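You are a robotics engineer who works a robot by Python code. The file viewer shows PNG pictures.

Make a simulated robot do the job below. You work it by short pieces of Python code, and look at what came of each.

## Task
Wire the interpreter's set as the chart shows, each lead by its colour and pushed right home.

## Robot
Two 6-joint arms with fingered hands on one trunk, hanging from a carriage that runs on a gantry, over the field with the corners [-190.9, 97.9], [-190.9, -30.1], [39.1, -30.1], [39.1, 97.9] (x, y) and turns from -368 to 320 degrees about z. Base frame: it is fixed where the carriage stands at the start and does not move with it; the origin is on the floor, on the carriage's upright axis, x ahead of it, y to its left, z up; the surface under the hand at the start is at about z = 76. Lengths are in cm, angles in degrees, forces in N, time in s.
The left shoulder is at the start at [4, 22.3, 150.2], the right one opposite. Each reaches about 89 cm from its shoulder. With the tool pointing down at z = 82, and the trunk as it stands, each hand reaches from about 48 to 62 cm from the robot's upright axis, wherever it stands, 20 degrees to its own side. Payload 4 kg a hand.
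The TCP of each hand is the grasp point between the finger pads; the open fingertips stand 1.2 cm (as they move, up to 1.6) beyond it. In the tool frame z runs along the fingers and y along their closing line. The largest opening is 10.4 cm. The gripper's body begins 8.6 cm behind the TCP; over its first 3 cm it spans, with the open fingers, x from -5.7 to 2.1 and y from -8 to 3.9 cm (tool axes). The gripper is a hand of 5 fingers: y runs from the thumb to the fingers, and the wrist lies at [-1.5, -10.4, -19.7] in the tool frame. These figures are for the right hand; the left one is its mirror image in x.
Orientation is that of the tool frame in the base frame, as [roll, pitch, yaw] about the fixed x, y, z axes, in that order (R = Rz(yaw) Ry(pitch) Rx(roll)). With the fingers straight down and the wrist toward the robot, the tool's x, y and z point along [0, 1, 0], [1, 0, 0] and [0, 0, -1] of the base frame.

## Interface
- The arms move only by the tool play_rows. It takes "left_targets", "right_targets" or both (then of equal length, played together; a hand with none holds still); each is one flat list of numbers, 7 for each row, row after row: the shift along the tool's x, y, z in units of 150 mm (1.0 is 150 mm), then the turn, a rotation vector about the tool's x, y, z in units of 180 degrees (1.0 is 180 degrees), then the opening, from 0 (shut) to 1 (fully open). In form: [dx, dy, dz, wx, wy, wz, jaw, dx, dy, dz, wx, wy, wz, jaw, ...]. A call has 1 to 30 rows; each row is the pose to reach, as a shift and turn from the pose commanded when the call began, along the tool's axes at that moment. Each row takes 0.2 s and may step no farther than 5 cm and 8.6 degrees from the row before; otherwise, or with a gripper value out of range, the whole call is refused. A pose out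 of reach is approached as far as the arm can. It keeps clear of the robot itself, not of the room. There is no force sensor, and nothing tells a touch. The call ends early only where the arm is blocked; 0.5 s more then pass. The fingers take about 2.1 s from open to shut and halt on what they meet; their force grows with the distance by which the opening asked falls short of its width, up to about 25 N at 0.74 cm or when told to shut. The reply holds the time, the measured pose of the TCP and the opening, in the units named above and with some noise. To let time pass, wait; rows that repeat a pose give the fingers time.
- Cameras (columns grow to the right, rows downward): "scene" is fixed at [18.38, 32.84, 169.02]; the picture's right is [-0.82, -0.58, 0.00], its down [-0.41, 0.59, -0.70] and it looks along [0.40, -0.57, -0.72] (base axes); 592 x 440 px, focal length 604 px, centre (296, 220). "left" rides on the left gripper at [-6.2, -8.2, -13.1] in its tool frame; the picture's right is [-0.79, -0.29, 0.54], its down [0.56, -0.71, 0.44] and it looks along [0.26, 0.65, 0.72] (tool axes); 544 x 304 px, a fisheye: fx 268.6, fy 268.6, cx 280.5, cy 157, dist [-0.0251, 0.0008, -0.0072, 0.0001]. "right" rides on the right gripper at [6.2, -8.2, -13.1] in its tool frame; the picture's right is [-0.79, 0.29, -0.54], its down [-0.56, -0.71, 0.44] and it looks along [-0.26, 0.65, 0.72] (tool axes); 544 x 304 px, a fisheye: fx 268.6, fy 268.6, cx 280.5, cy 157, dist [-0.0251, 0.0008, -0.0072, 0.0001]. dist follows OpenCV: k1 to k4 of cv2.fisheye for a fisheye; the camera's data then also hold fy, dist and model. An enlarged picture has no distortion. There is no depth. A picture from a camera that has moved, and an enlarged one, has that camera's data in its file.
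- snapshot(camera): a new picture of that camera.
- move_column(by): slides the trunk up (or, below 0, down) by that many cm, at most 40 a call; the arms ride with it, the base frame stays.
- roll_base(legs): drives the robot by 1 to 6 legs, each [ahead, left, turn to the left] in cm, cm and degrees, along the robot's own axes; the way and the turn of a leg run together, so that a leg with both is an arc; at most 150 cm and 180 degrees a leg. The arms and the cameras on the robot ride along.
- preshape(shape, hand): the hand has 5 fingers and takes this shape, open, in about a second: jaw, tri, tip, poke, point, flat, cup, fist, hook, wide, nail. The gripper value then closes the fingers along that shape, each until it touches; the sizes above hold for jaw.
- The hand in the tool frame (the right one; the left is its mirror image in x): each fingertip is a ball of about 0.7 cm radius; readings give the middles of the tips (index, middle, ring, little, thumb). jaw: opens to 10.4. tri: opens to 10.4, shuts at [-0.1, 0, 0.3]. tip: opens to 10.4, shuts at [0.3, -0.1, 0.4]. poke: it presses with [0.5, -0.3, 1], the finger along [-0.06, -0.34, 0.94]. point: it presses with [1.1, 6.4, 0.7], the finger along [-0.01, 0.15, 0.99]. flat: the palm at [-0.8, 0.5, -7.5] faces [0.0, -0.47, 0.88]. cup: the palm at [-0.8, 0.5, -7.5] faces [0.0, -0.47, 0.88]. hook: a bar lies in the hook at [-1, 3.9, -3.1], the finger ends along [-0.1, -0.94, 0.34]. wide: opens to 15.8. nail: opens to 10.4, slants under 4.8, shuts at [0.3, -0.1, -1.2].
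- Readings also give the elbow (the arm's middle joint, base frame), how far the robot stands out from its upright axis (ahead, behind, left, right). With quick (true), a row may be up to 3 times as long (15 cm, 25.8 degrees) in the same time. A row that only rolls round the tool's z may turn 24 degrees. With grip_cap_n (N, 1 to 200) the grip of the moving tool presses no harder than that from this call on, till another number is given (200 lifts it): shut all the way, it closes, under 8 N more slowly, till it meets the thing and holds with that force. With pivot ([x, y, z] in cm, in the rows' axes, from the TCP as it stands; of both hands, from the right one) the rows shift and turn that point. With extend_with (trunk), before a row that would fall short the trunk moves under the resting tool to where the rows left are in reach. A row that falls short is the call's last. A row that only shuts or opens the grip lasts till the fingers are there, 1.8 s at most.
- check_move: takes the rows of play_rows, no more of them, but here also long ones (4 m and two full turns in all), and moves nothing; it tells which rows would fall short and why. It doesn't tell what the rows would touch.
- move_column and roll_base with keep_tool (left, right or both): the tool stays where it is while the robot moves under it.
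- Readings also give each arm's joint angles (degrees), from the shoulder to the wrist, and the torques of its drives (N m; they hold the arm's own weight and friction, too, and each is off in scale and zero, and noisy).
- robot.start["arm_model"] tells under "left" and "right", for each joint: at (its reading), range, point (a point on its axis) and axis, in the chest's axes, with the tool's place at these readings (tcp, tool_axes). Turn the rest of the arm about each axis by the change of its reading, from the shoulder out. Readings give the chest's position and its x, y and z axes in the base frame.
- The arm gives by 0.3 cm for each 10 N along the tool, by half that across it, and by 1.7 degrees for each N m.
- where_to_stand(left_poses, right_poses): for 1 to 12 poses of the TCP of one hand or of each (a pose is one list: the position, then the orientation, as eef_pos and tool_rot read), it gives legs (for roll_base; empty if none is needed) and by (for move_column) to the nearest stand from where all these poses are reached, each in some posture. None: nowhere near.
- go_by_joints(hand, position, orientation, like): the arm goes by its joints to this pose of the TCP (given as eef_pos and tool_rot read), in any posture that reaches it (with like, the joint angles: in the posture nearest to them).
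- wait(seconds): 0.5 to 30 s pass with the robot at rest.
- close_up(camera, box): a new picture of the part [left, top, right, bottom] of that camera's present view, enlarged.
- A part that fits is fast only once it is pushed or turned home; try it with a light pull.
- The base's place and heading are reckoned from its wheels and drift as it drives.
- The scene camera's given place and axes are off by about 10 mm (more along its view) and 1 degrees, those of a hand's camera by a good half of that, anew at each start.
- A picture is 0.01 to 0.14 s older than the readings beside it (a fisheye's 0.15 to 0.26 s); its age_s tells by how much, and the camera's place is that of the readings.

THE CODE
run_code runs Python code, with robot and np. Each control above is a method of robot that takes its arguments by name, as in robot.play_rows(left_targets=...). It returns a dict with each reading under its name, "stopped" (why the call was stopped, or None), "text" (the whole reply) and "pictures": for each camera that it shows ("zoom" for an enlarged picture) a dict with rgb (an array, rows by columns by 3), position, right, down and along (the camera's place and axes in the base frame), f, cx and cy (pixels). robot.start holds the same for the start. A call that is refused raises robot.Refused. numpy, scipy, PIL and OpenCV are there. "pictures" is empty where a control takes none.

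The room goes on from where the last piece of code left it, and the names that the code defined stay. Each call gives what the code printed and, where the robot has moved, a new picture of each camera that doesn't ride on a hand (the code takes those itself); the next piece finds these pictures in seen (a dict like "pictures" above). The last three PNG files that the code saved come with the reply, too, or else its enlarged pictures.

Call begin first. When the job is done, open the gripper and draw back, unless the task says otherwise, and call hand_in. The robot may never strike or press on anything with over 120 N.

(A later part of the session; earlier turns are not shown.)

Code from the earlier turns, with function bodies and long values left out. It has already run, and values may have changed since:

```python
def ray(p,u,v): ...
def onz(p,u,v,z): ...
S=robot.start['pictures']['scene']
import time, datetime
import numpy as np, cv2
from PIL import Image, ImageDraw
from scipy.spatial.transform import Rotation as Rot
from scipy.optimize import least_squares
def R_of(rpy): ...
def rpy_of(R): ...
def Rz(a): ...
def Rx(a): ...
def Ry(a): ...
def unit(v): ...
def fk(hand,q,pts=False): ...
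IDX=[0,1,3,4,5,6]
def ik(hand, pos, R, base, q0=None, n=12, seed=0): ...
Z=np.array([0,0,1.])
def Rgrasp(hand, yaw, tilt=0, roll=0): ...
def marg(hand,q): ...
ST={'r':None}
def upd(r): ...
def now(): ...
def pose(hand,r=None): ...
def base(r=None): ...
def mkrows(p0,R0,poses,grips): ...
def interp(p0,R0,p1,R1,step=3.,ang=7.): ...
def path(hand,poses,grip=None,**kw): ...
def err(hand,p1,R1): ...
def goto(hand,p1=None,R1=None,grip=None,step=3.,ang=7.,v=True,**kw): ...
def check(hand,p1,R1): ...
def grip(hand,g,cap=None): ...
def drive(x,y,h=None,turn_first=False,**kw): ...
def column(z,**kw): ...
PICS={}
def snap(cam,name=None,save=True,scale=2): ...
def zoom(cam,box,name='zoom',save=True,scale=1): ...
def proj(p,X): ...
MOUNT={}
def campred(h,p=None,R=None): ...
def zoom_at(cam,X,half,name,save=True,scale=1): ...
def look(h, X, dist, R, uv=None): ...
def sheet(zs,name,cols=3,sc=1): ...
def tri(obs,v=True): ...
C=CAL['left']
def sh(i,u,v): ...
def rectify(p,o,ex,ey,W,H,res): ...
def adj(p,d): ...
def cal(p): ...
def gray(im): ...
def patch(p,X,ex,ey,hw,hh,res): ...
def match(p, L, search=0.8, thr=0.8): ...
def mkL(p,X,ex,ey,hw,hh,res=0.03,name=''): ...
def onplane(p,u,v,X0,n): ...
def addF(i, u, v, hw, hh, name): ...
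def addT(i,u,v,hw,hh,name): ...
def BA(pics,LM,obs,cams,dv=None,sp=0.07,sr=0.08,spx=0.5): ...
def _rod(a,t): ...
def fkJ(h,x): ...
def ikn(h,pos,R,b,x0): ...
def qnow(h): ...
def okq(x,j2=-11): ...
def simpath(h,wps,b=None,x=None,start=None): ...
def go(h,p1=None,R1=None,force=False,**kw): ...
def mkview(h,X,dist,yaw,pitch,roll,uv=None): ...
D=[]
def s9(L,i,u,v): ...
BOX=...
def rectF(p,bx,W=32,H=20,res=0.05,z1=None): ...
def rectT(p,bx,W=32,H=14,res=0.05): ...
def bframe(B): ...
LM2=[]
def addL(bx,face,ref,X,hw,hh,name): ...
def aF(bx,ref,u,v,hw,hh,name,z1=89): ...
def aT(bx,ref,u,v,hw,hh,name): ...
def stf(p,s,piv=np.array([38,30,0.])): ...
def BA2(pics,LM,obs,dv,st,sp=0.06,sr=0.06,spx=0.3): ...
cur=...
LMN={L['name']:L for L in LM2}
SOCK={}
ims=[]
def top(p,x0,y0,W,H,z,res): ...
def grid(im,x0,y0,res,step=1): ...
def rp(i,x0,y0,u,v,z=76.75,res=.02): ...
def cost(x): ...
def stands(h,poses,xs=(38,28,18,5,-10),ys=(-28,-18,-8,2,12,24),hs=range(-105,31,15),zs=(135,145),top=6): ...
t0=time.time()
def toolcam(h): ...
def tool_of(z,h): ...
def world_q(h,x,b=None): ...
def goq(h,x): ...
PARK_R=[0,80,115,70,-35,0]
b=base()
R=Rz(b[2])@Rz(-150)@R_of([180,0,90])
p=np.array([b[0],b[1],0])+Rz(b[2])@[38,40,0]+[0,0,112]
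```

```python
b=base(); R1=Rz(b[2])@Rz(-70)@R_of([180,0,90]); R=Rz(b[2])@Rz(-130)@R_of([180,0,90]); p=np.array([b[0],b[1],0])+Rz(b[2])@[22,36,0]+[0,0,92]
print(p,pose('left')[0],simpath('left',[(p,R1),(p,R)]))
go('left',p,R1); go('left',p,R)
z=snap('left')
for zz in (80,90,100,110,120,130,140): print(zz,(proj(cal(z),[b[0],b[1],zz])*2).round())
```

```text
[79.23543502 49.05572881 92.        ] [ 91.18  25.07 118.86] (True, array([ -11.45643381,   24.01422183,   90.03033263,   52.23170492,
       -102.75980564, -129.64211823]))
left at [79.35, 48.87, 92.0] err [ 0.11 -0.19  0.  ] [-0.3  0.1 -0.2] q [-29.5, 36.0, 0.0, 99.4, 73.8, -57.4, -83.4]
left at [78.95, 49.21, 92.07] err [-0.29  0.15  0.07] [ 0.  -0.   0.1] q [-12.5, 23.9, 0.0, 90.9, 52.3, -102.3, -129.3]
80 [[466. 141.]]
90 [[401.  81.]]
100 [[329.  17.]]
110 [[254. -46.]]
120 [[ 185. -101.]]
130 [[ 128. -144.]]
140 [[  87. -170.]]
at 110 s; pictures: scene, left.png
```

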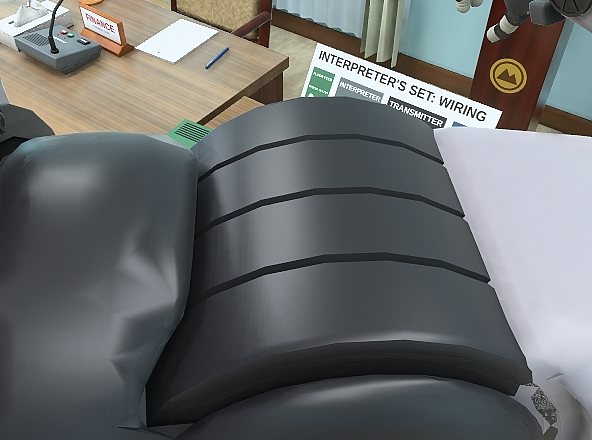

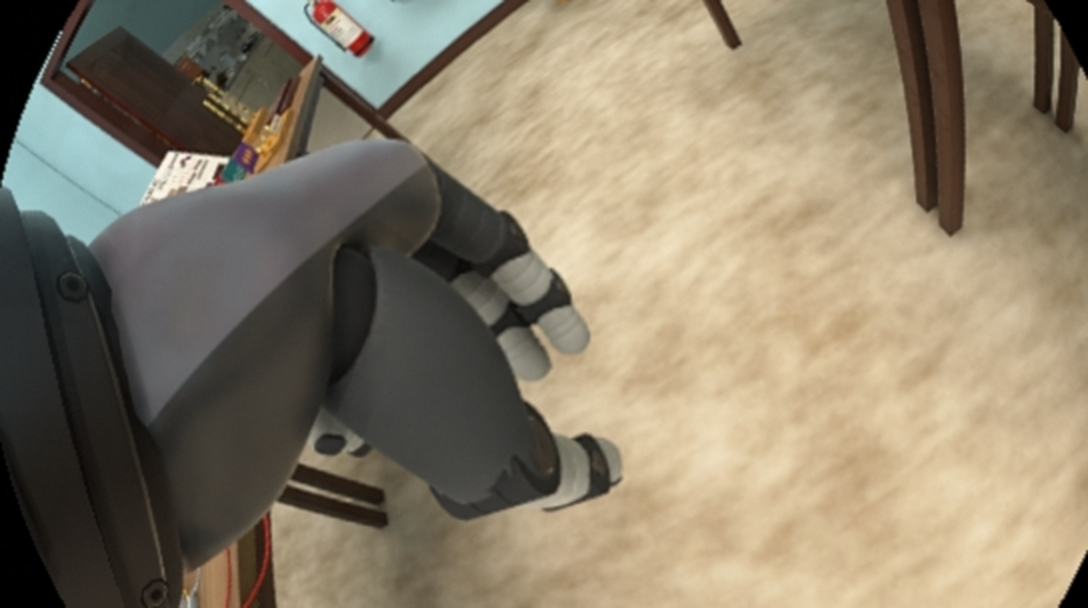

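```python
R2=Rz(b[2])@Rz(-110)@R_of([180,0,90])@Rx(-30); p2=np.array([b[0],b[1],0])+Rz(b[2])@[22,26,0]+[0,0,105]
print(simpath('left',[(p2,R2)]))
go('left',p2,R2)
z=snap('left')
for zz in (100,110,120,130,140): print(zz,(proj(cal(z),[b[0],b[1],zz])*2).round())
```

```text
(True, array([-15.6852797 ,  37.28880042, 103.25392498, 101.57522958,
       -98.98849173, -99.39642034]))
left at [71.58, 42.75, 104.91] err [-0.03  0.16 -0.09] [ 0.3 -0.2 -0. ] q [-16.5, 37.2, 0.0, 104.0, 101.1, -98.5, -99.2]
100 [[711. 163.]]
110 [[644.  70.]]
120 [[571. -19.]]
130 [[499. -97.]]
140 [[ 433. -159.]]
at 111 s; pictures: scene, left.png
```

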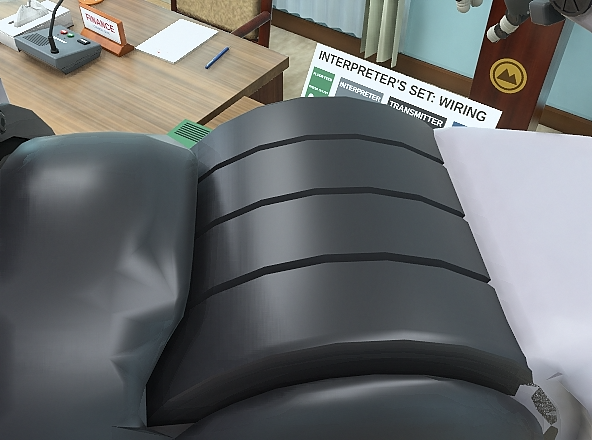

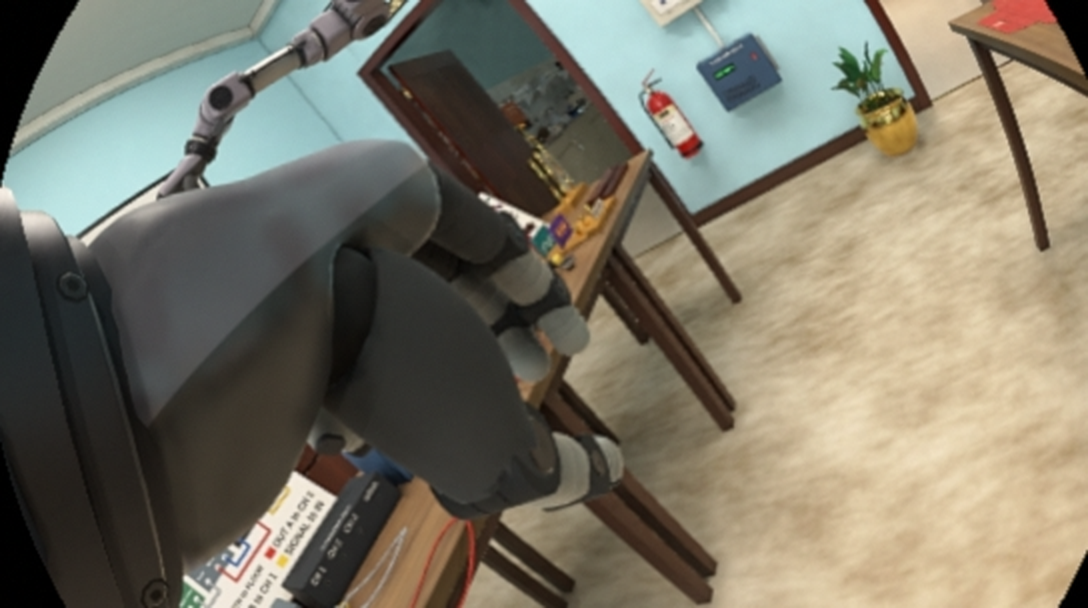

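```python
goq('left',[0,20,100,0,-85,60])
column(155)
drive(18,-27,-32)
def goj(h,p,R,like=None):
    b=base(); yw=np.degrees(np.arctan2((Rz(b[2]).T@R)[1,1],(Rz(b[2]).T@R)[0,1]))
    x=ikn(h,p,R,b,like if like is not None else [10,10,80,0,-70,yw]); assert x is not None,'no ik'
    q=np.zeros(7); q[IDX]=x
    r=upd(robot.go_by_joints(hand=h,position=[float(v) for v in p],orientation=[float(v) for v in rpy_of(R)],like=[float(v) for v in q])); print(h,r[h+'_eef_pos'],r[h+'_joint angles']); return r
goj('left',[74.8,-10.3,99],Rgrasp('left',0,8))
column(145)
z=snap('left')
```

```text
left [98.22, 37.45, 105.55] [-0.7, 19.9, 0.0, 100.5, -0.2, -84.9, 60.2]
base (37.55, 42.54, -49.7, 154.86)
base (17.56, -28.84, -31.3, 154.99)
left [74.88, -10.3, 99.08] [6.1, 9.2, 0.0, 76.7, -26.4, -95.7, 122.3]
base (17.56, -28.83, -31.3, 145.05)
at 124 s; pictures: scene, left.png
```

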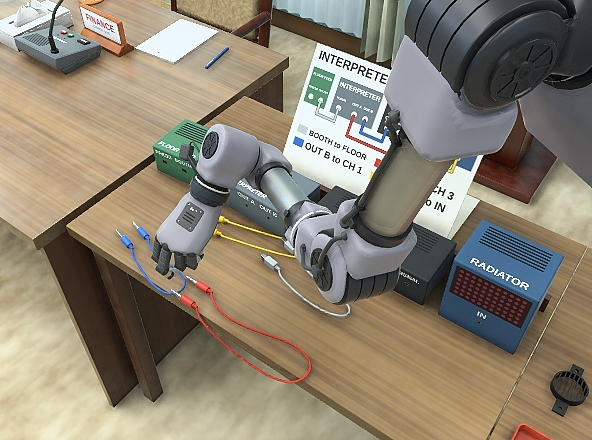

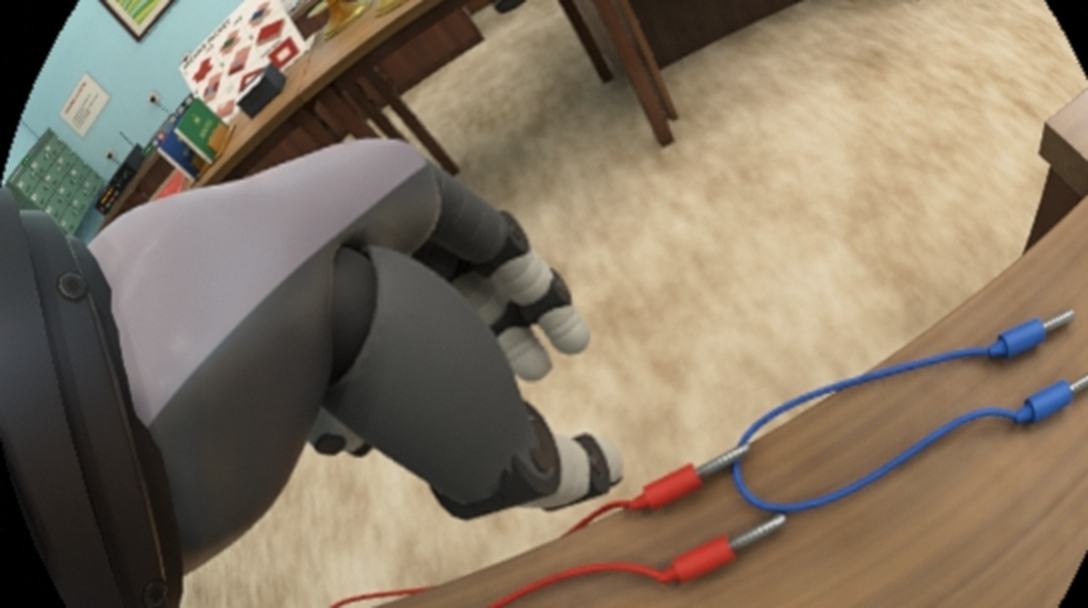

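```python
from scipy.ndimage import map_coordinates, gaussian_filter
KIND={'red':dict(rp=.3175,Lp=3.0),'blue':dict(rp=.3175,Lp=3.0),'yellow':dict(rp=.275,Lp=.95)}
RB,LB=0.7,2.8
def colmap(rgb,kind):
    f=rgb.astype(float)+8; r,g,b=f[...,0],f[...,1],f[...,2]; s=r+g+b
    if kind=='red': return np.clip(((r-g)/s-.17)/.14,0,1)
    if kind=='blue': return np.clip(((b-r)/s-.05)/.18,0,1)
    if kind=='yellow': return np.clip(((g-b)/s-.17)/.1,0,1)
def sil(c,P,a,s,r):
    Q=P+a*s; v=c['position']-Q; v=v-a*(v@a); d=np.linalg.norm(v); v/=d; w=np.cross(a,v); k=r/d
    return [(Q+r*(k*v+sg*np.sqrt(1-k*k)*w),sg*w) for sg in(1,-1)],v,w
def samples(c,P,a,kind,smin=-2.6):
    K=KIND[kind]; out=[]
    for s in np.arange(-.2,smin,-.15):
        for X,n in sil(c,P,a,s,RB)[0]: out.append((X,n,'b'))
    for s in np.arange(.55,K['Lp']-.38,.12):
        for X,n in sil(c,P,a,s,K['rp'])[0]: out.append((X,n,'p'))
    _,v,w=sil(c,P,a,0,RB)
    fr=(c['position']-P)@a>0
    for t in np.radians([-65,-55,-45,45,55,65] if fr else [-65,-55,-45,-35,35,45,55,65]):
        u=np.cos(t)*(-v if fr else v)+np.sin(t)*w; out.append((P+RB*u,a+ (0 if fr else 0)*u,'f'))
    if smin<-2:
        Q=P-a*LB; bk=(c['position']-Q)@a<0
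        for t in np.radians([-70,-60,-50,50,60,70]):
            u=np.cos(t)*(-v if bk else v)+np.sin(t)*w; out.append((Q+RB*u,-a,'r'))
    return out
def drawplug(im,c,P,a,kind,col=(0,255,0),sc=1):
    I=Image.fromarray(im); d=ImageDraw.Draw(I); K=KIND[kind]; _,v,w=sil(c,P,a,0,RB)
    def pl(X): d.line([tuple((q+.5)*sc-.5) for q in proj(c,np.array(X))],fill=col)
    for s,r in [(0,RB),(-LB,RB),(K['Lp']-.3,K['rp'])]: pl([P+a*s+r*(np.cos(t)*v+np.sin(t)*w) for t in np.linspace(0,2*np.pi,40)])
    for s0,s1,r in [(-LB,0,RB),(0,K['Lp']-.3,K['rp'])]:
        for k in(0,1): pl([sil(c,P,a,s0,r)[0][k][0],sil(c,P,a,s1,r)[0][k][0]])
    u=(proj(c,P+a*K['Lp'])[0]+.5)*sc-.5; d.ellipse([u[0]-2,u[1]-2,u[0]+2,u[1]+2],outline=col)
    return np.array(I)
def fitplug(cams,P,a,kind,prior=None,smin=-2.6,rngs=(.45,.25,.12,.07,.07),v=True):
    P=np.array(P,float); a=unit(a); maps=[(gaussian_filter(colmap(c['rgb'],kind),.8),[gaussian_filter(np.log(c['rgb'][...,k]+12.),.8) for k in range(3)]) for c in cams]
    for it,rg in enumerate(rngs):
        E=[]
        for c,(cm,ch) in zip(cams,maps):
            px=c['f']/((P-c['position'])@c['along']); ee=[]
            for j,(X,n,t) in enumerate(samples(c,P,a,kind,smin)):
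                if t=='p' and it<2: continue
                u=proj(c,X)[0]; nn=unit(proj(c,X+.01*n)[0]-u)
                if t in'bp':
                    tt=unit(proj(c,X+.01*a)[0]-u); m=np.array([-tt[1],tt[0]]); nn=m*np.sign(m@nn)
                k=np.arange(-rg*px-2,rg*px+2,.25); pts=u+k[:,None]*nn
                if pts.min()<1 or pts[:,0].max()>cm.shape[1]-2 or pts[:,1].max()>cm.shape[0]-2: continue
                pc=map_coordinates(cm,pts.T[::-1],order=1)
                if it<2:
                    g=-np.gradient(pc)*4
                    if g.max()<.12: continue
                else:
                    if t!='p' and (pc[:3].mean()<.6 or pc[-3:].mean()>.4): continue
                    g=np.sqrt(sum(np.gradient(map_coordinates(q,pts.T[::-1],order=1))**2 for q in ch))*4
                    if t=='p': g=g*np.exp(-(k/(rg*px*1.5))**2)
                    if g.max()<.03: continue
                g=gaussian_filter(g,2); i=np.argmax(g)
                if 0<i<len(k)-1: ee.append((j,pts[i],nn,1/px,.5 if t=='p' else 1.))
            E.append(ee)
        e1=unit(np.cross(a,[.1,.2,1])); e2=np.cross(a,e1)
        def un(x): return P+x[:3],unit(a+x[3]*e1+x[4]*e2)
        def f(x):
            Pn,an=un(x); out=[]
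            for c,ee in zip(cams,E):
                if not ee: continue
                sm=samples(c,Pn,an,kind,smin); U=proj(c,np.array([sm[e[0]][0] for e in ee]))
                out+=[(U[i]-e[1])@e[2]*e[3]*e[4]/.015 for i,e in enumerate(ee)]
            return np.r_[out,prior(Pn,an) if prior else [],x[:3]/1.,x[3:]/.3]
        s=least_squares(f,np.zeros(5),loss='cauchy',f_scale=1.5); P,a=un(s.x)
    n=sum(len(e) for e in E)
    if v: print(kind,'P',P.round(2),'yaw %.1f pitch %.1f'%(np.degrees(np.arctan2(a[1],a[0])),np.degrees(np.arcsin(a[2]))),'n',[len(e) for e in E],'med res mm',(np.median(np.abs(s.fun[:n]))*.15).round(3))
    return P,a
ontable=lambda P,a:[(P[2]-76.7)/.01,a[2]/.003]
def dirv(yaw): return np.array([np.cos(np.radians(yaw)),np.sin(np.radians(yaw)),0])
def see_plug(h,kind,P,a,half=35,name='zp',prior=ontable,**kw):
    z=cal(zoom_at(h,P,half,name,save=False)); P,a=fitplug([z],P,a,kind,prior,**kw)
    Image.fromarray(drawplug(z['rgb'],z,P,a,kind)).save(name+'.png'); return P,a
z=cal(PICS['left'])
P0=onz(z,695/2,476/2,76.7); P1=onz(z,745/2,448/2,76.7); print(P0,P1)
P,a=see_plug('left','red',P0,P1-P0)
print(toolcam('left')[0],pose('left')[0])
```

```text
[ 76.17131821 -10.47333047  76.7       ] [ 79.06651503 -10.42117274  76.7       ]
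red P [ 76.36 -10.45  76.69] yaw -0.3 pitch 0.0 n [77] med res mm 0.066
[ 74.73296563 -10.21305394  88.92609785] [ 74.85 -10.25  88.92]
at 124 s; pictures: zp.png
```

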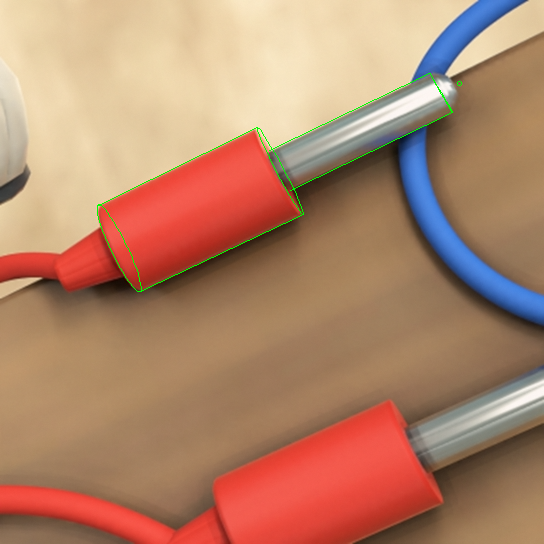

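```python
ims=[grid(top(cur[i],73,-38,28,19,76.6,.04),73,-38,.04) for i in (15,16,20,12)]
sheet(ims,'s1',2)
Image.fromarray(cur[13]['rgb'][120:330,330:544]).resize((856,840),Image.LANCZOS).save('s2.png')
```

```text
at 124 s; pictures: s1.png, s2.png
```

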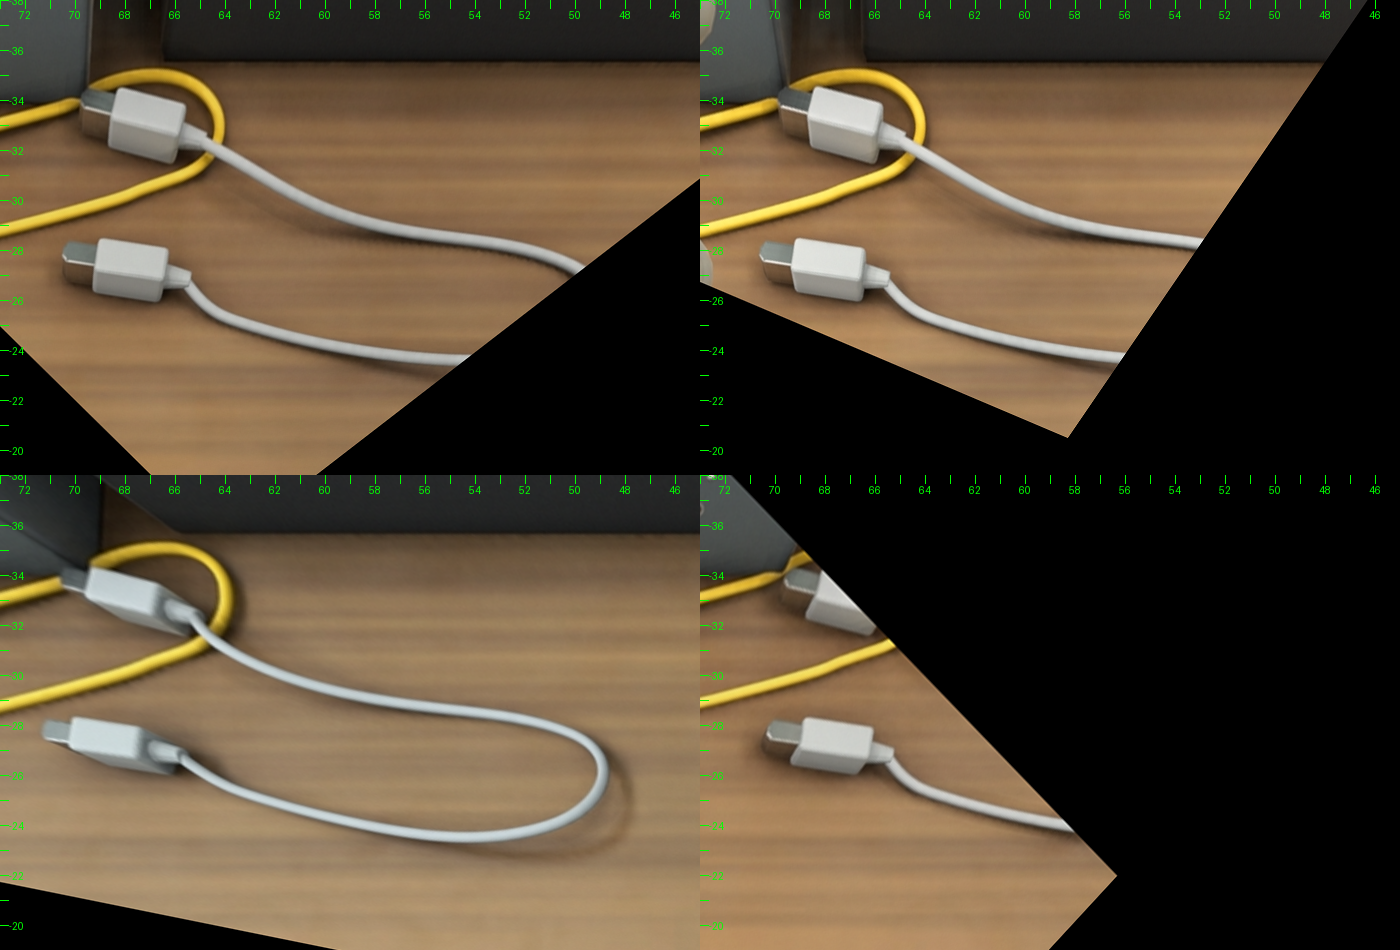

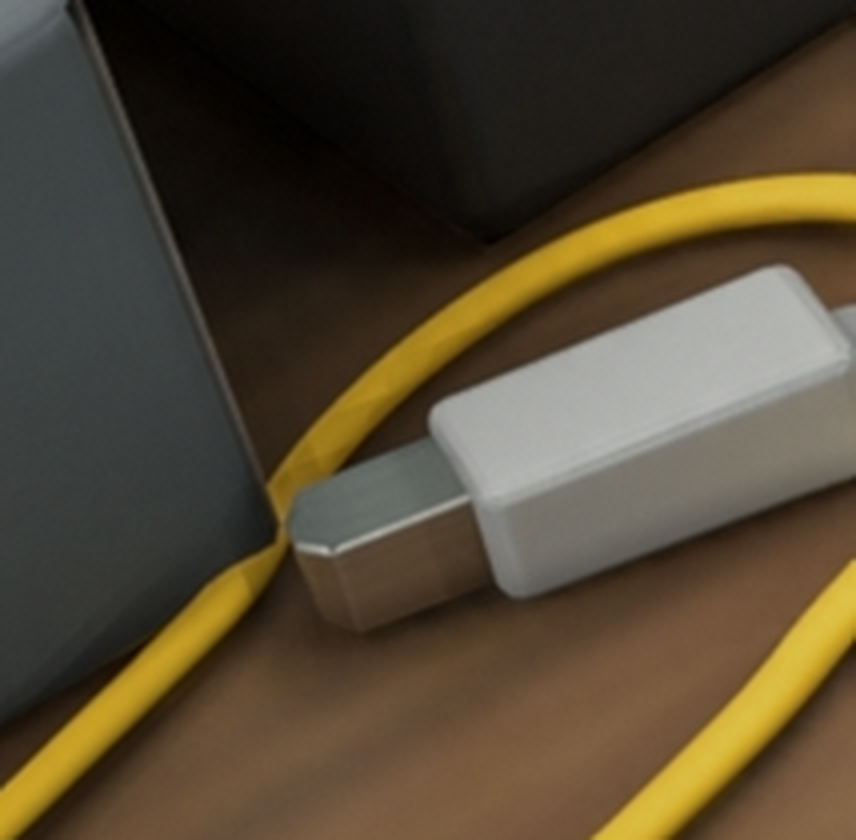

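```python
for b in [(5,-28,-60,145),(10,-28,-60,145),(5,-25,-65,145),(0,-27,-65,142)]:
    R=Rgrasp('left',-9,5); x=ikn('left',[67.7,-27.3,77.2],R,b,[9,17,45,-14,-77,143]); print(b,x.round())
    ok,x=simpath('left',[([67.7,-27.3,86],R)],b,x,(np.array([67.7,-27.3,77.2]),R)); print('  up',ok,x.round())
    b2=b[:3]+(161,); p=np.array([67.7,-27.3,86+161-b[3]]); R0=R
    for p1,yw in [([64,-27,108],-60),([63,-28,116],-90),([63,-28,126],-90),([50,-23,126],-90),([50,-23,118],-90),([60,-22,104],-90),([72,-21,95],-60)]:
        R1=Rgrasp('left',yw,5); ok,x=simpath('left',[(p1,R1)],b2,x,(p,R0)); print('    ',p1,ok,None if x is None else x.round()); p=np.array(p1,float);R0=R1
        if x is None: break
```

```text
(5, -28, -60, 145) [ 11.  17.  43. -12. -79. 140.]
  up True [  2.  22.  72.  -6. -99. 137.]
     [64, -27, 108] True [-24.  29. 105. -11. -82. 105.]
     [63, -28, 116] True [-49.  62. 123.  -1. -66. 114.]
     [63, -28, 126] False None
(10, -28, -60, 145) [  3.  14.  56. -13. -85. 143.]
  up True [  -4.   19.   81.   -9. -103.  140.]
     [64, -27, 108] True [-28.  21. 110. -19. -84. 104.]
     [63, -28, 116] True [-46.  45. 129.  -8. -73. 100.]
     [63, -28, 126] False None
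(5, -25, -65, 145) [ 10.  19.  44.  -8. -80. 143.]
  up True [  -0.   25.   73.   -1. -100.  142.]
     [64, -27, 108] True [-27.  31. 106.  -9. -84. 111.]
     [63, -28, 116] False None
(0, -27, -65, 142) [ 11.  25.  43.  -4. -81. 138.]
  up True [   1.   32.   72.    5. -100.  139.]
     [64, -27, 108] True [-28.  40. 101.  -1. -78. 115.]
     [63, -28, 116] False None
at 124 s; pictures: none, as the robot has not moved
```

```python
P_=[([64,-27,103],-60),([63,-28,116],-90),([63,-28,126],-90),([52,-23,126],-90),([52,-23,118],-90),([62,-22,104],-90)]
o=stands('left',[(p,Rgrasp('left',y,5)) for p,y in P_],xs=(10,0,-10,-20),ys=(-28,-20,-10,0),hs=range(-90,1,15),zs=(161,))
# rectangular plug: frame R=[a,w,t] (axis, wide, thin), origin at the body's front face
GB=dict(w=.8,t=.6,L=2.8,rr=.15); GT=dict(w=.6,t=.4,L=1.2)
def drawgrey(im,c,P,R,col=(0,255,0),sc=1):
    I=Image.fromarray(im); d=ImageDraw.Draw(I)
    def pl(X): d.line([tuple((q+.5)*sc-.5) for q in proj(c,P+np.array(X)@R.T)],fill=col)
    for s0,s1,w,t in [(-GB['L'],0,GB['w'],GB['t']),(0,GT['L']-.15,GT['w'],GT['t'])]:
        cs=[(w,t),(-w,t),(-w,-t),(w,-t),(w,t)]
        for s in(s0,s1): pl([(s,y,z) for y,z in cs])
        for y,z in cs[:4]: pl([(s0,y,z),(s1,y,z)])
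    return np.array(I)
a=dirv(-9); Rg=np.c_[a,Z,np.cross(a,Z)]; Pg=np.array([69.2,-27.42,76.8])
ims=[]
for i in (14,16,12,20):
    u=proj(cur[i],Pg-a*.8)[0].astype(int); im=cv2.resize(cur[i]['rgb'],None,fx=3,fy=3,interpolation=cv2.INTER_CUBIC); im=drawgrey(im,cur[i],Pg,Rg,sc=3)
    ims.append(im[max(0,u[1]*3-180):u[1]*3+180,max(0,u[0]*3-300):u[0]*3+300])
sheet(ims,'s1',2)
```

```text
0.14 (-10, -28, -45, 161) [[19, 17, 52, -21, -57, 83], [8, 29, 89, 5, -68, 49], [11, 36, 101, 12, -83, 51], [-22, 61, 128, 18, -77, 84], [-17, 39, 116, 6, -73, 67], [3, 28, 72, 4, -46, 51]]
0.33 (-10, -20, -45, 161) [[30, 10, 37, -31, -54, 88], [19, 17, 80, -5, -69, 46], [23, 21, 92, -2, -85, 43], [3, 23, 120, -1, -94, 51], [-1, 19, 110, -6, -80, 51], [12, 19, 66, -5, -48, 50]]
0.39 (-10, -10, -60, 161) [[27, 17, 38, -24, -60, 96], [13, 27, 82, -2, -72, 61], [16, 33, 95, 4, -88, 59], [-4, 36, 121, 3, -97, 72], [-7, 28, 111, -5, -84, 70], [5, 26, 69, -6, -52, 67]]
0.47 (-10, 0, -75, 161) [[28, 25, 32, -18, -61, 103], [7, 39, 81, 4, -73, 76], [6, 49, 94, 14, -87, 78], [-18, 61, 122, 19, -93, 104], [-14, 41, 110, 3, -86, 90], [-1, 34, 68, -2, -54, 82]]
0.85 (0, -20, -45, 161) [[12, 4, 66, -33, -67, 87], [6, 10, 100, -13, -77, 48], [12, 13, 112, -10, -94, 44], [-4, 5, 133, -18, -99, 41], [-12, 4, 123, -19, -82, 46], [-3, 14, 86, -13, -55, 56]]
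1.04 (-10, -28, -30, 161) [[40, 3, 21, -40, -43, 86], [27, 7, 73, -8, -65, 32], [31, 8, 85, -6, -81, 29], [12, 10, 113, -4, -91, 31], [7, 9, 105, -6, -77, 33], [22, 11, 56, -5, -44, 33]]
at 124 s; pictures: s1.png
```

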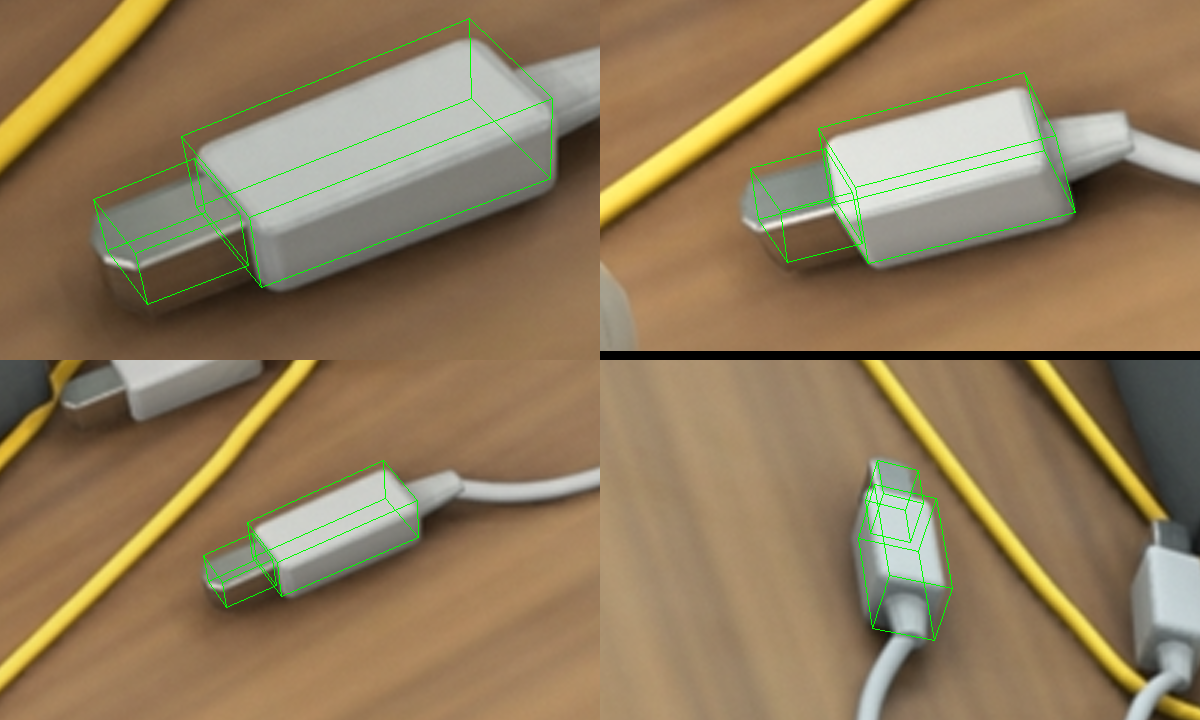

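```python
column(155)
drive(5,-27.5,-60)
goj('left',[67.7,-27.3,96],Rgrasp('left',-9,5))
column(145)
grip('left',0.26)
z=cal(zoom_at('left',Pg,35,'zp',save=False))
Image.fromarray(drawgrey(z['rgb'],z,Pg+[0,.12,0],Rg)).save('zp.png')
z=snap('left')
```

```text
base (17.56, -28.83, -31.3, 154.75)
base (4.96, -27.12, -59.6, 154.85)
left [67.74, -27.37, 96.05] [2.8, 21.5, 0.0, 71.6, -7.1, -99.0, 136.8]
base (4.96, -27.12, -59.6, 144.87)
at 133 s; pictures: scene, zp.png, left.png
```

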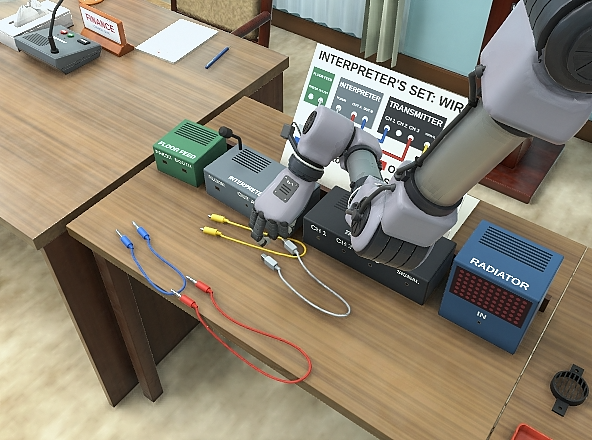

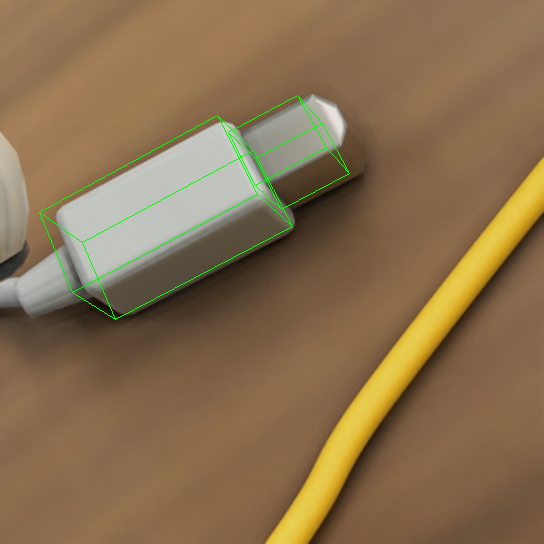

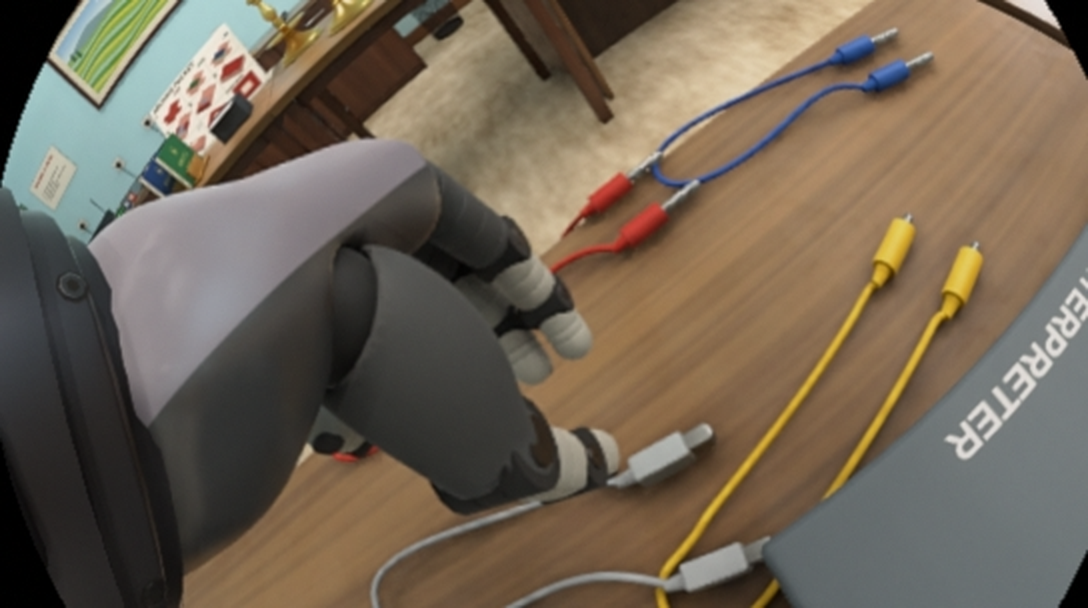

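```python
_pose_read=pose
def pose(hand,r=None):
    return _pose_read(hand,r) if r is not None else toolcam(hand)
def settle(h,p,R,tol=.06,n=3):
    for i in range(n):
        e,a=err(h,p,R)
        if np.linalg.norm(e)<tol+.04 and np.linalg.norm(a)<.3: break
        goto(h,p,R,v=False)
    print('settled',*err(h,p,R))
def scn(X,half=45,name='sc',scale=1): return zoom_at('scene',np.array(X)+[-0.6,-1.2,0],half,name,scale=scale)
Rk=Rgrasp('left',-9,5); pk=np.array([67.8,-27.07,77.3])
go('left',pk+[0,0,3],Rk,step=2); settle('left',pk+[0,0,3],Rk)
go('left',pk,Rk,step=1); settle('left',pk,Rk)
z=zoom_at('left',pk,45,'zp'); scn(pk+[0,0,2])
print(ST['r']['left_fingertips'],ST['r']['left_joint torques'])
```

```text
left at [67.57, -27.11, 80.53] err [-0.29  0.06  0.27] [0.1 0.  0.2] q [7.3, 18.4, 0.0, 55.6, -10.2, -87.7, 138.8]
settled [-0.06  0.05  0.06] [ 0.2  0.  -0.3]
left at [68.0, -27.07, 77.25] err [ 0.14 -0.03  0.04] [-0.2 -0.   0. ] q [12.7, 17.1, 0.0, 41.3, -12.5, -78.3, 140.1]
settled [-0.16 -0.08  0.1 ] [ 0.   0.2 -0.1]
[[-0.73, 2.05, 0.39], [0.99, 1.98, 0.41], [2.63, -0.65, -5.51], [4.24, -1.01, -6.13], [0.0, -2.07, 0.22]] [10.76, 6.22, 1.49, 3.38, -0.38, -0.41, -0.22]
at 138 s; pictures: scene, zp.png, sc.png
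```

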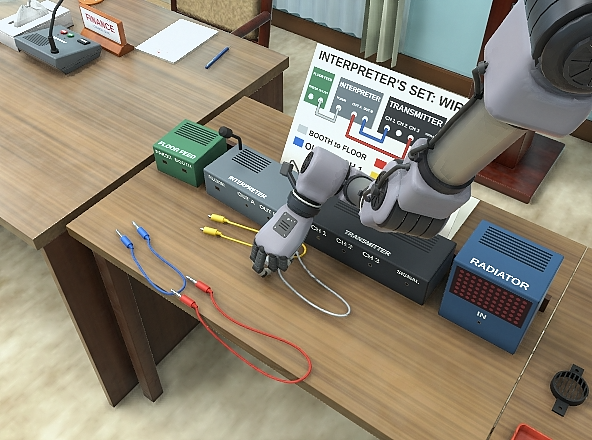

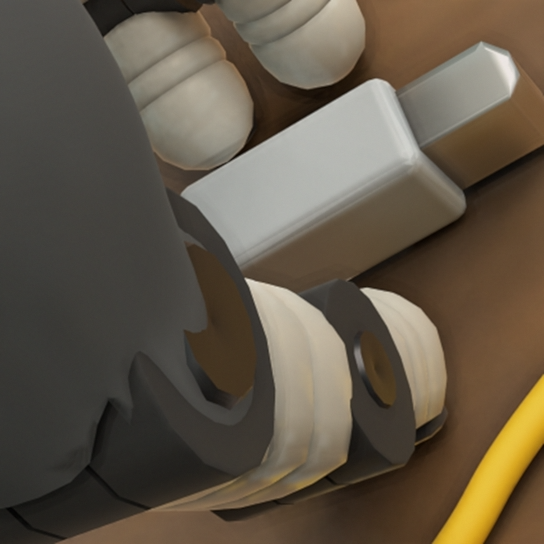

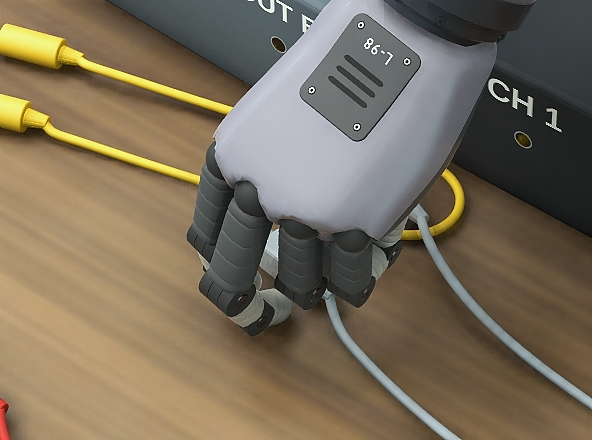

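```python
r=grip('left',0.0); print(r['left_finger_gap'],r['left_fingertips'])
z0=zoom_at('left',pk,45,'g0',save=False)
go('left',pk+[0,0,2],Rk,step=.7); go('left',pk+[0,0,7],Rk,step=1.5)
r=now(); print(r['left_finger_gap'],r['left_fingertips'])
z1=zoom_at('left',pose('left')[0],45,'g1',save=False)
sheet([z0,z1],'zp',2)
```

```text
0.62 [[-0.6, 0.86, 0.46], [0.97, 1.14, 0.31], [2.64, -0.64, -5.75], [4.27, -1.06, -6.53], [0.12, -1.19, 0.31]]
left at [67.66, -26.89, 79.0] err [-0.25  0.34 -0.28] [-0.1  0.3 -0. ] q [8.7, 18.1, 0.0, 50.6, -10.7, -83.8, 139.0]
left at [68.05, -27.04, 84.59] err [ 0.12 -0.06  0.12] [ 0.1 -0.2  0.1] q [3.9, 20.8, 0.0, 66.9, -8.0, -95.4, 137.3]
0.46 [[-0.65, 0.93, 0.51], [1.03, 0.96, 0.29], [2.72, -0.37, -6.61], [4.31, -0.63, -7.13], [0.05, -1.16, 0.3]]
at 142 s; pictures: scene, zp.png
```

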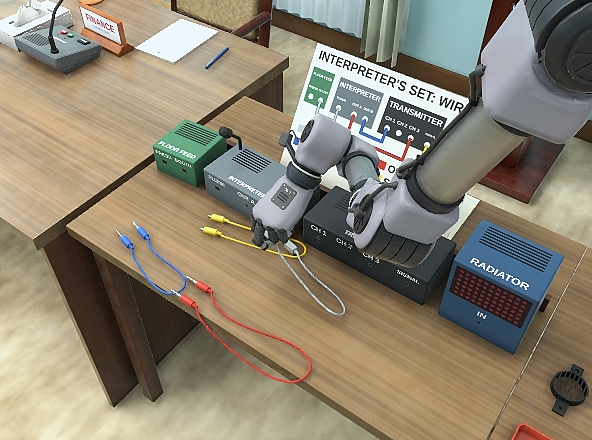

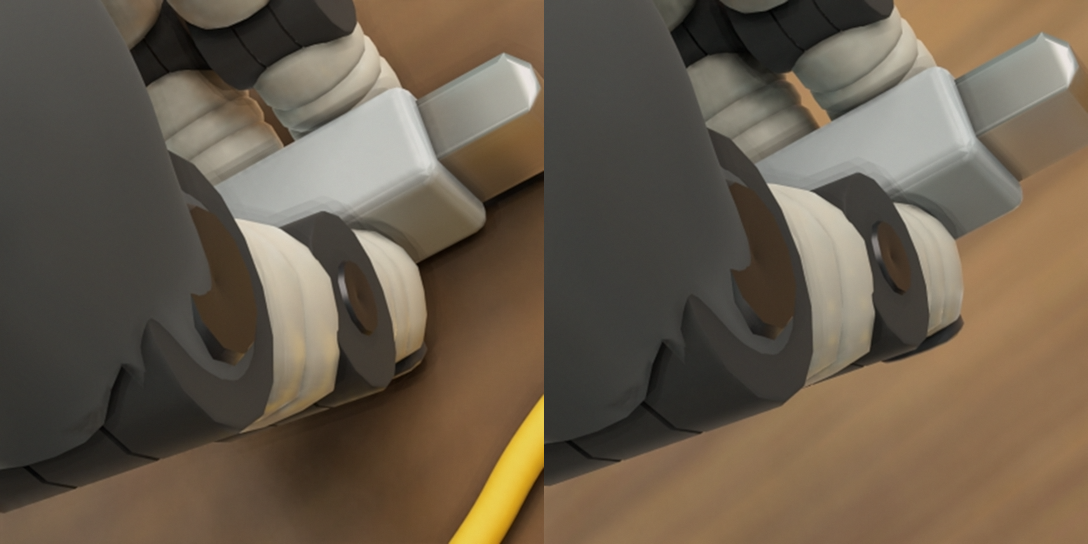

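```python
column(161)
go('left',[64,-27,103],Rgrasp('left',-60,5),step=2,ang=5)
s1=scn([62,-28,82],80,'sc')
drive(-10,-27.5,-47,keep_tool='left')
print(ST['r']['left_eef_pos'],ST['r']['left_joint angles'])
```

```text
base (4.96, -27.12, -59.6, 161.1)
left at [64.05, -27.02, 102.85] err [ 0.04 -0.07 -0.08] [-0.   0.1  0.1] q [-19.7, 22.7, 0.0, 93.6, -16.4, -73.9, 104.0]
base (-9.9, -27.58, -47.0, 161.03)
[64.15, -26.77, 103.01] [17.5, 18.9, 0.0, 53.1, -19.0, -57.4, 83.7]
at 153 s; pictures: scene, sc.png
```

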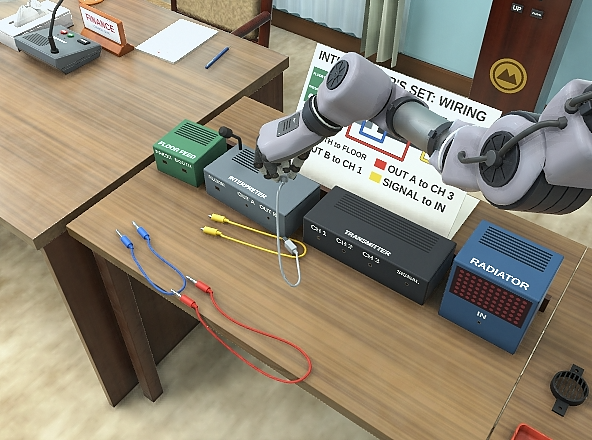

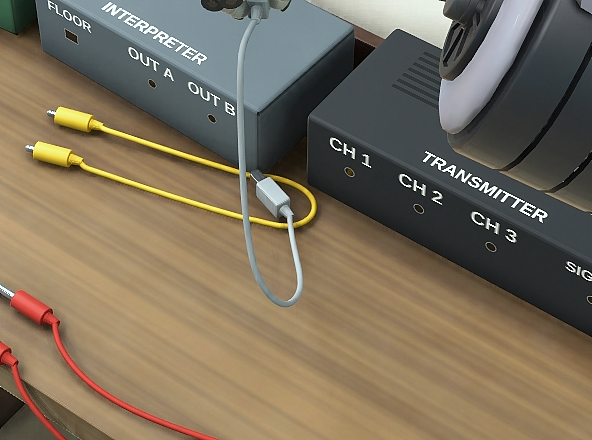

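```python
go('left',[63,-31,112],Rgrasp('left',-85,5),step=1.5,ang=5)
a1=scn([64,-30,82],65,'a1');
go('left',[63,-32,119],Rgrasp('left',-90,5),step=1.,ang=5)
a2=scn([64,-30,82],65,'a2')
sheet([a1,a2],'sc',2)
import os
for f in('a1.png','a2.png'): os.remove(f)
```

```text
left at [63.01, -31.26, 112.19] err [ 0.01 -0.09  0.11] [0.  0.1 0.1] q [11.3, 23.2, 0.0, 79.9, -3.4, -64.9, 55.2]
left at [62.89, -32.0, 118.93] err [-0.08  0.06 -0.11] [ 0.2  0.  -0.2] q [12.1, 27.2, 0.0, 90.9, 3.0, -74.5, 49.4]
at 157 s; pictures: scene, sc.png
```

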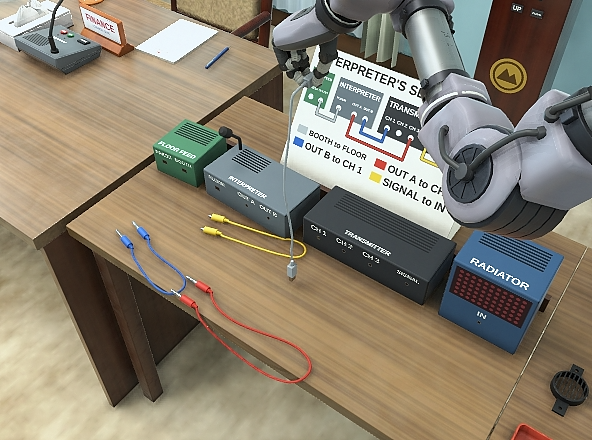

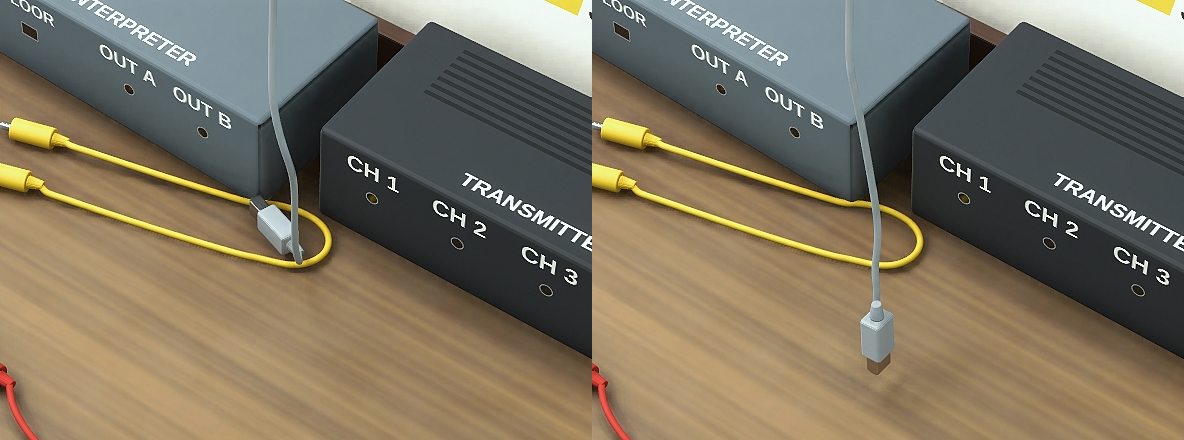

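```python
go('left',[63,-28,124],Rgrasp('left',-90,5),step=.8,ang=5)
robot.wait(seconds=4); now()
LAY=[([90.5,-30.5,121],-90),([93,-30.5,117.5],-90),([99,-30.5,112],-90),([106,-29,103],-110),([105,-23,96],-140),([97,-22,87],-180),([91,-23.5,80],-180)]
o=stands('left',[(p,Rgrasp('left',y,5)) for p,y in LAY[:5]],xs=(38,28,18),ys=(-28,-20,-10,0),hs=range(-90,1,15),zs=(155,161),top=4)
o=stands('left',[(p,Rgrasp('left',y,5)) for p,y in LAY[3:]],xs=(38,28,18),ys=(-28,-20,-10,0),hs=range(-90,1,15),zs=(135,142),top=4)
scn([63,-25,83],40)
```

```text
left at [63.06, -28.13, 124.11] err [ 0.12 -0.06  0.06] [-0.2 -0.4 -0.1] q [6.8, 38.9, 0.0, 101.1, 13.2, -79.1, 54.7]
0.14 (38, -28, -45, 161) [[-10, 7, 127, -17, -88, 46], [-10, 11, 119, -14, -81, 50], [-5, 16, 103, -10, -70, 53], [3, 23, 76, 12, -44, 27], [7, 31, 56, 62, -38, -39]]
0.2 (28, -20, -60, 155) [[-12, 49, 126, 13, -94, 83], [-10, 45, 117, 10, -87, 79], [-4, 41, 99, 8, -75, 71], [4, 40, 70, 23, -45, 37], [8, 44, 49, 74, -38, -34]]
0.22 (38, -10, -60, 161) [[2, 0, 114, -29, -92, 54], [2, 4, 108, -25, -86, 59], [4, 12, 93, -19, -75, 64], [8, 21, 69, -1, -46, 45], [5, 28, 59, 44, -32, -13]]
0.34 (38, -20, -60, 161) [[-15, 17, 129, -16, -93, 66], [-16, 21, 121, -13, -86, 70], [-13, 26, 105, -8, -74, 73], [-8, 31, 80, 7, -42, 50], [-8, 37, 66, 59, -27, -18]]
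0 (38, -28, -45, 135) [[2, 49, 115, 30, -78, 45], [-24, 75, 108, 61, -35, 19], [-16, 59, 99, 88, -55, -48], [-18, 45, 100, 74, -55, -49]]
0 (38, -28, -45, 142) [[0, 40, 108, 22, -71, 39], [-13, 54, 99, 57, -45, 2], [-9, 46, 87, 81, -60, -58], [-11, 35, 85, 72, -57, -62]]
0 (38, -28, -30, 142) [[22, 10, 94, 7, -78, 12], [17, 24, 87, 42, -71, -21], [16, 23, 74, 58, -81, -67], [9, 17, 73, 54, -73, -71]]
0 (38, -20, -45, 142) [[13, 22, 101, 9, -78, 30], [2, 38, 96, 43, -60, -1], [1, 34, 85, 66, -67, -53], [-2, 25, 83, 59, -62, -58]]
at 170 s; pictures: scene, sc.png
```

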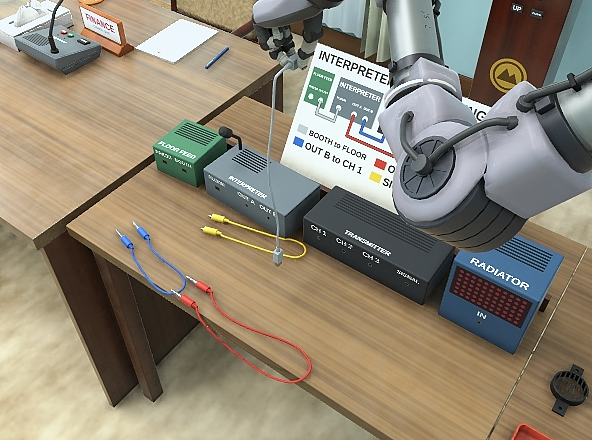

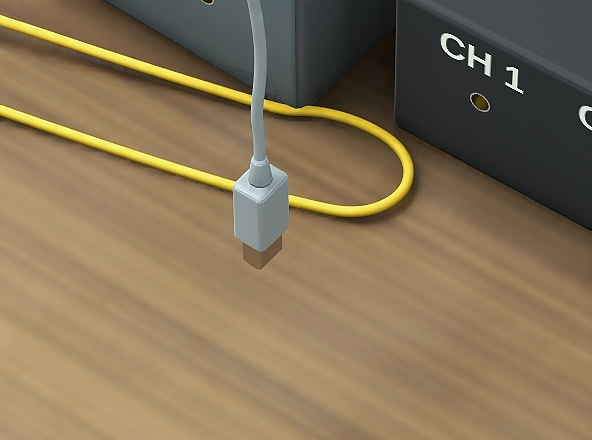

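```python
go('left',[63,-30,124.5],Rgrasp('left',-90,5),step=.8,ang=5)
b=base()
drive(b[0]+27,b[1],None)
drive(35,b[1],None,keep_tool='left')
robot.wait(seconds=6); now()
print(pose('left')[0],ST['r']['left_joint angles'])
scn([90,-27,82],50)
```

```text
left at [62.81, -30.0, 124.49] err [-0.21 -0.08  0.02] [-0.   0.5 -0.1] q [10.8, 34.8, 0.0, 99.8, 10.5, -82.1, 51.9]
base (17.2, -27.38, -47.0, 160.99)
base (34.78, -27.34, -46.8, 160.97)
[ 90.18577165 -29.43429499 124.46016162] [-8.3, 19.4, 0.0, 130.6, -7.1, -95.5, 53.7]
at 187 s; pictures: scene, sc.png
```

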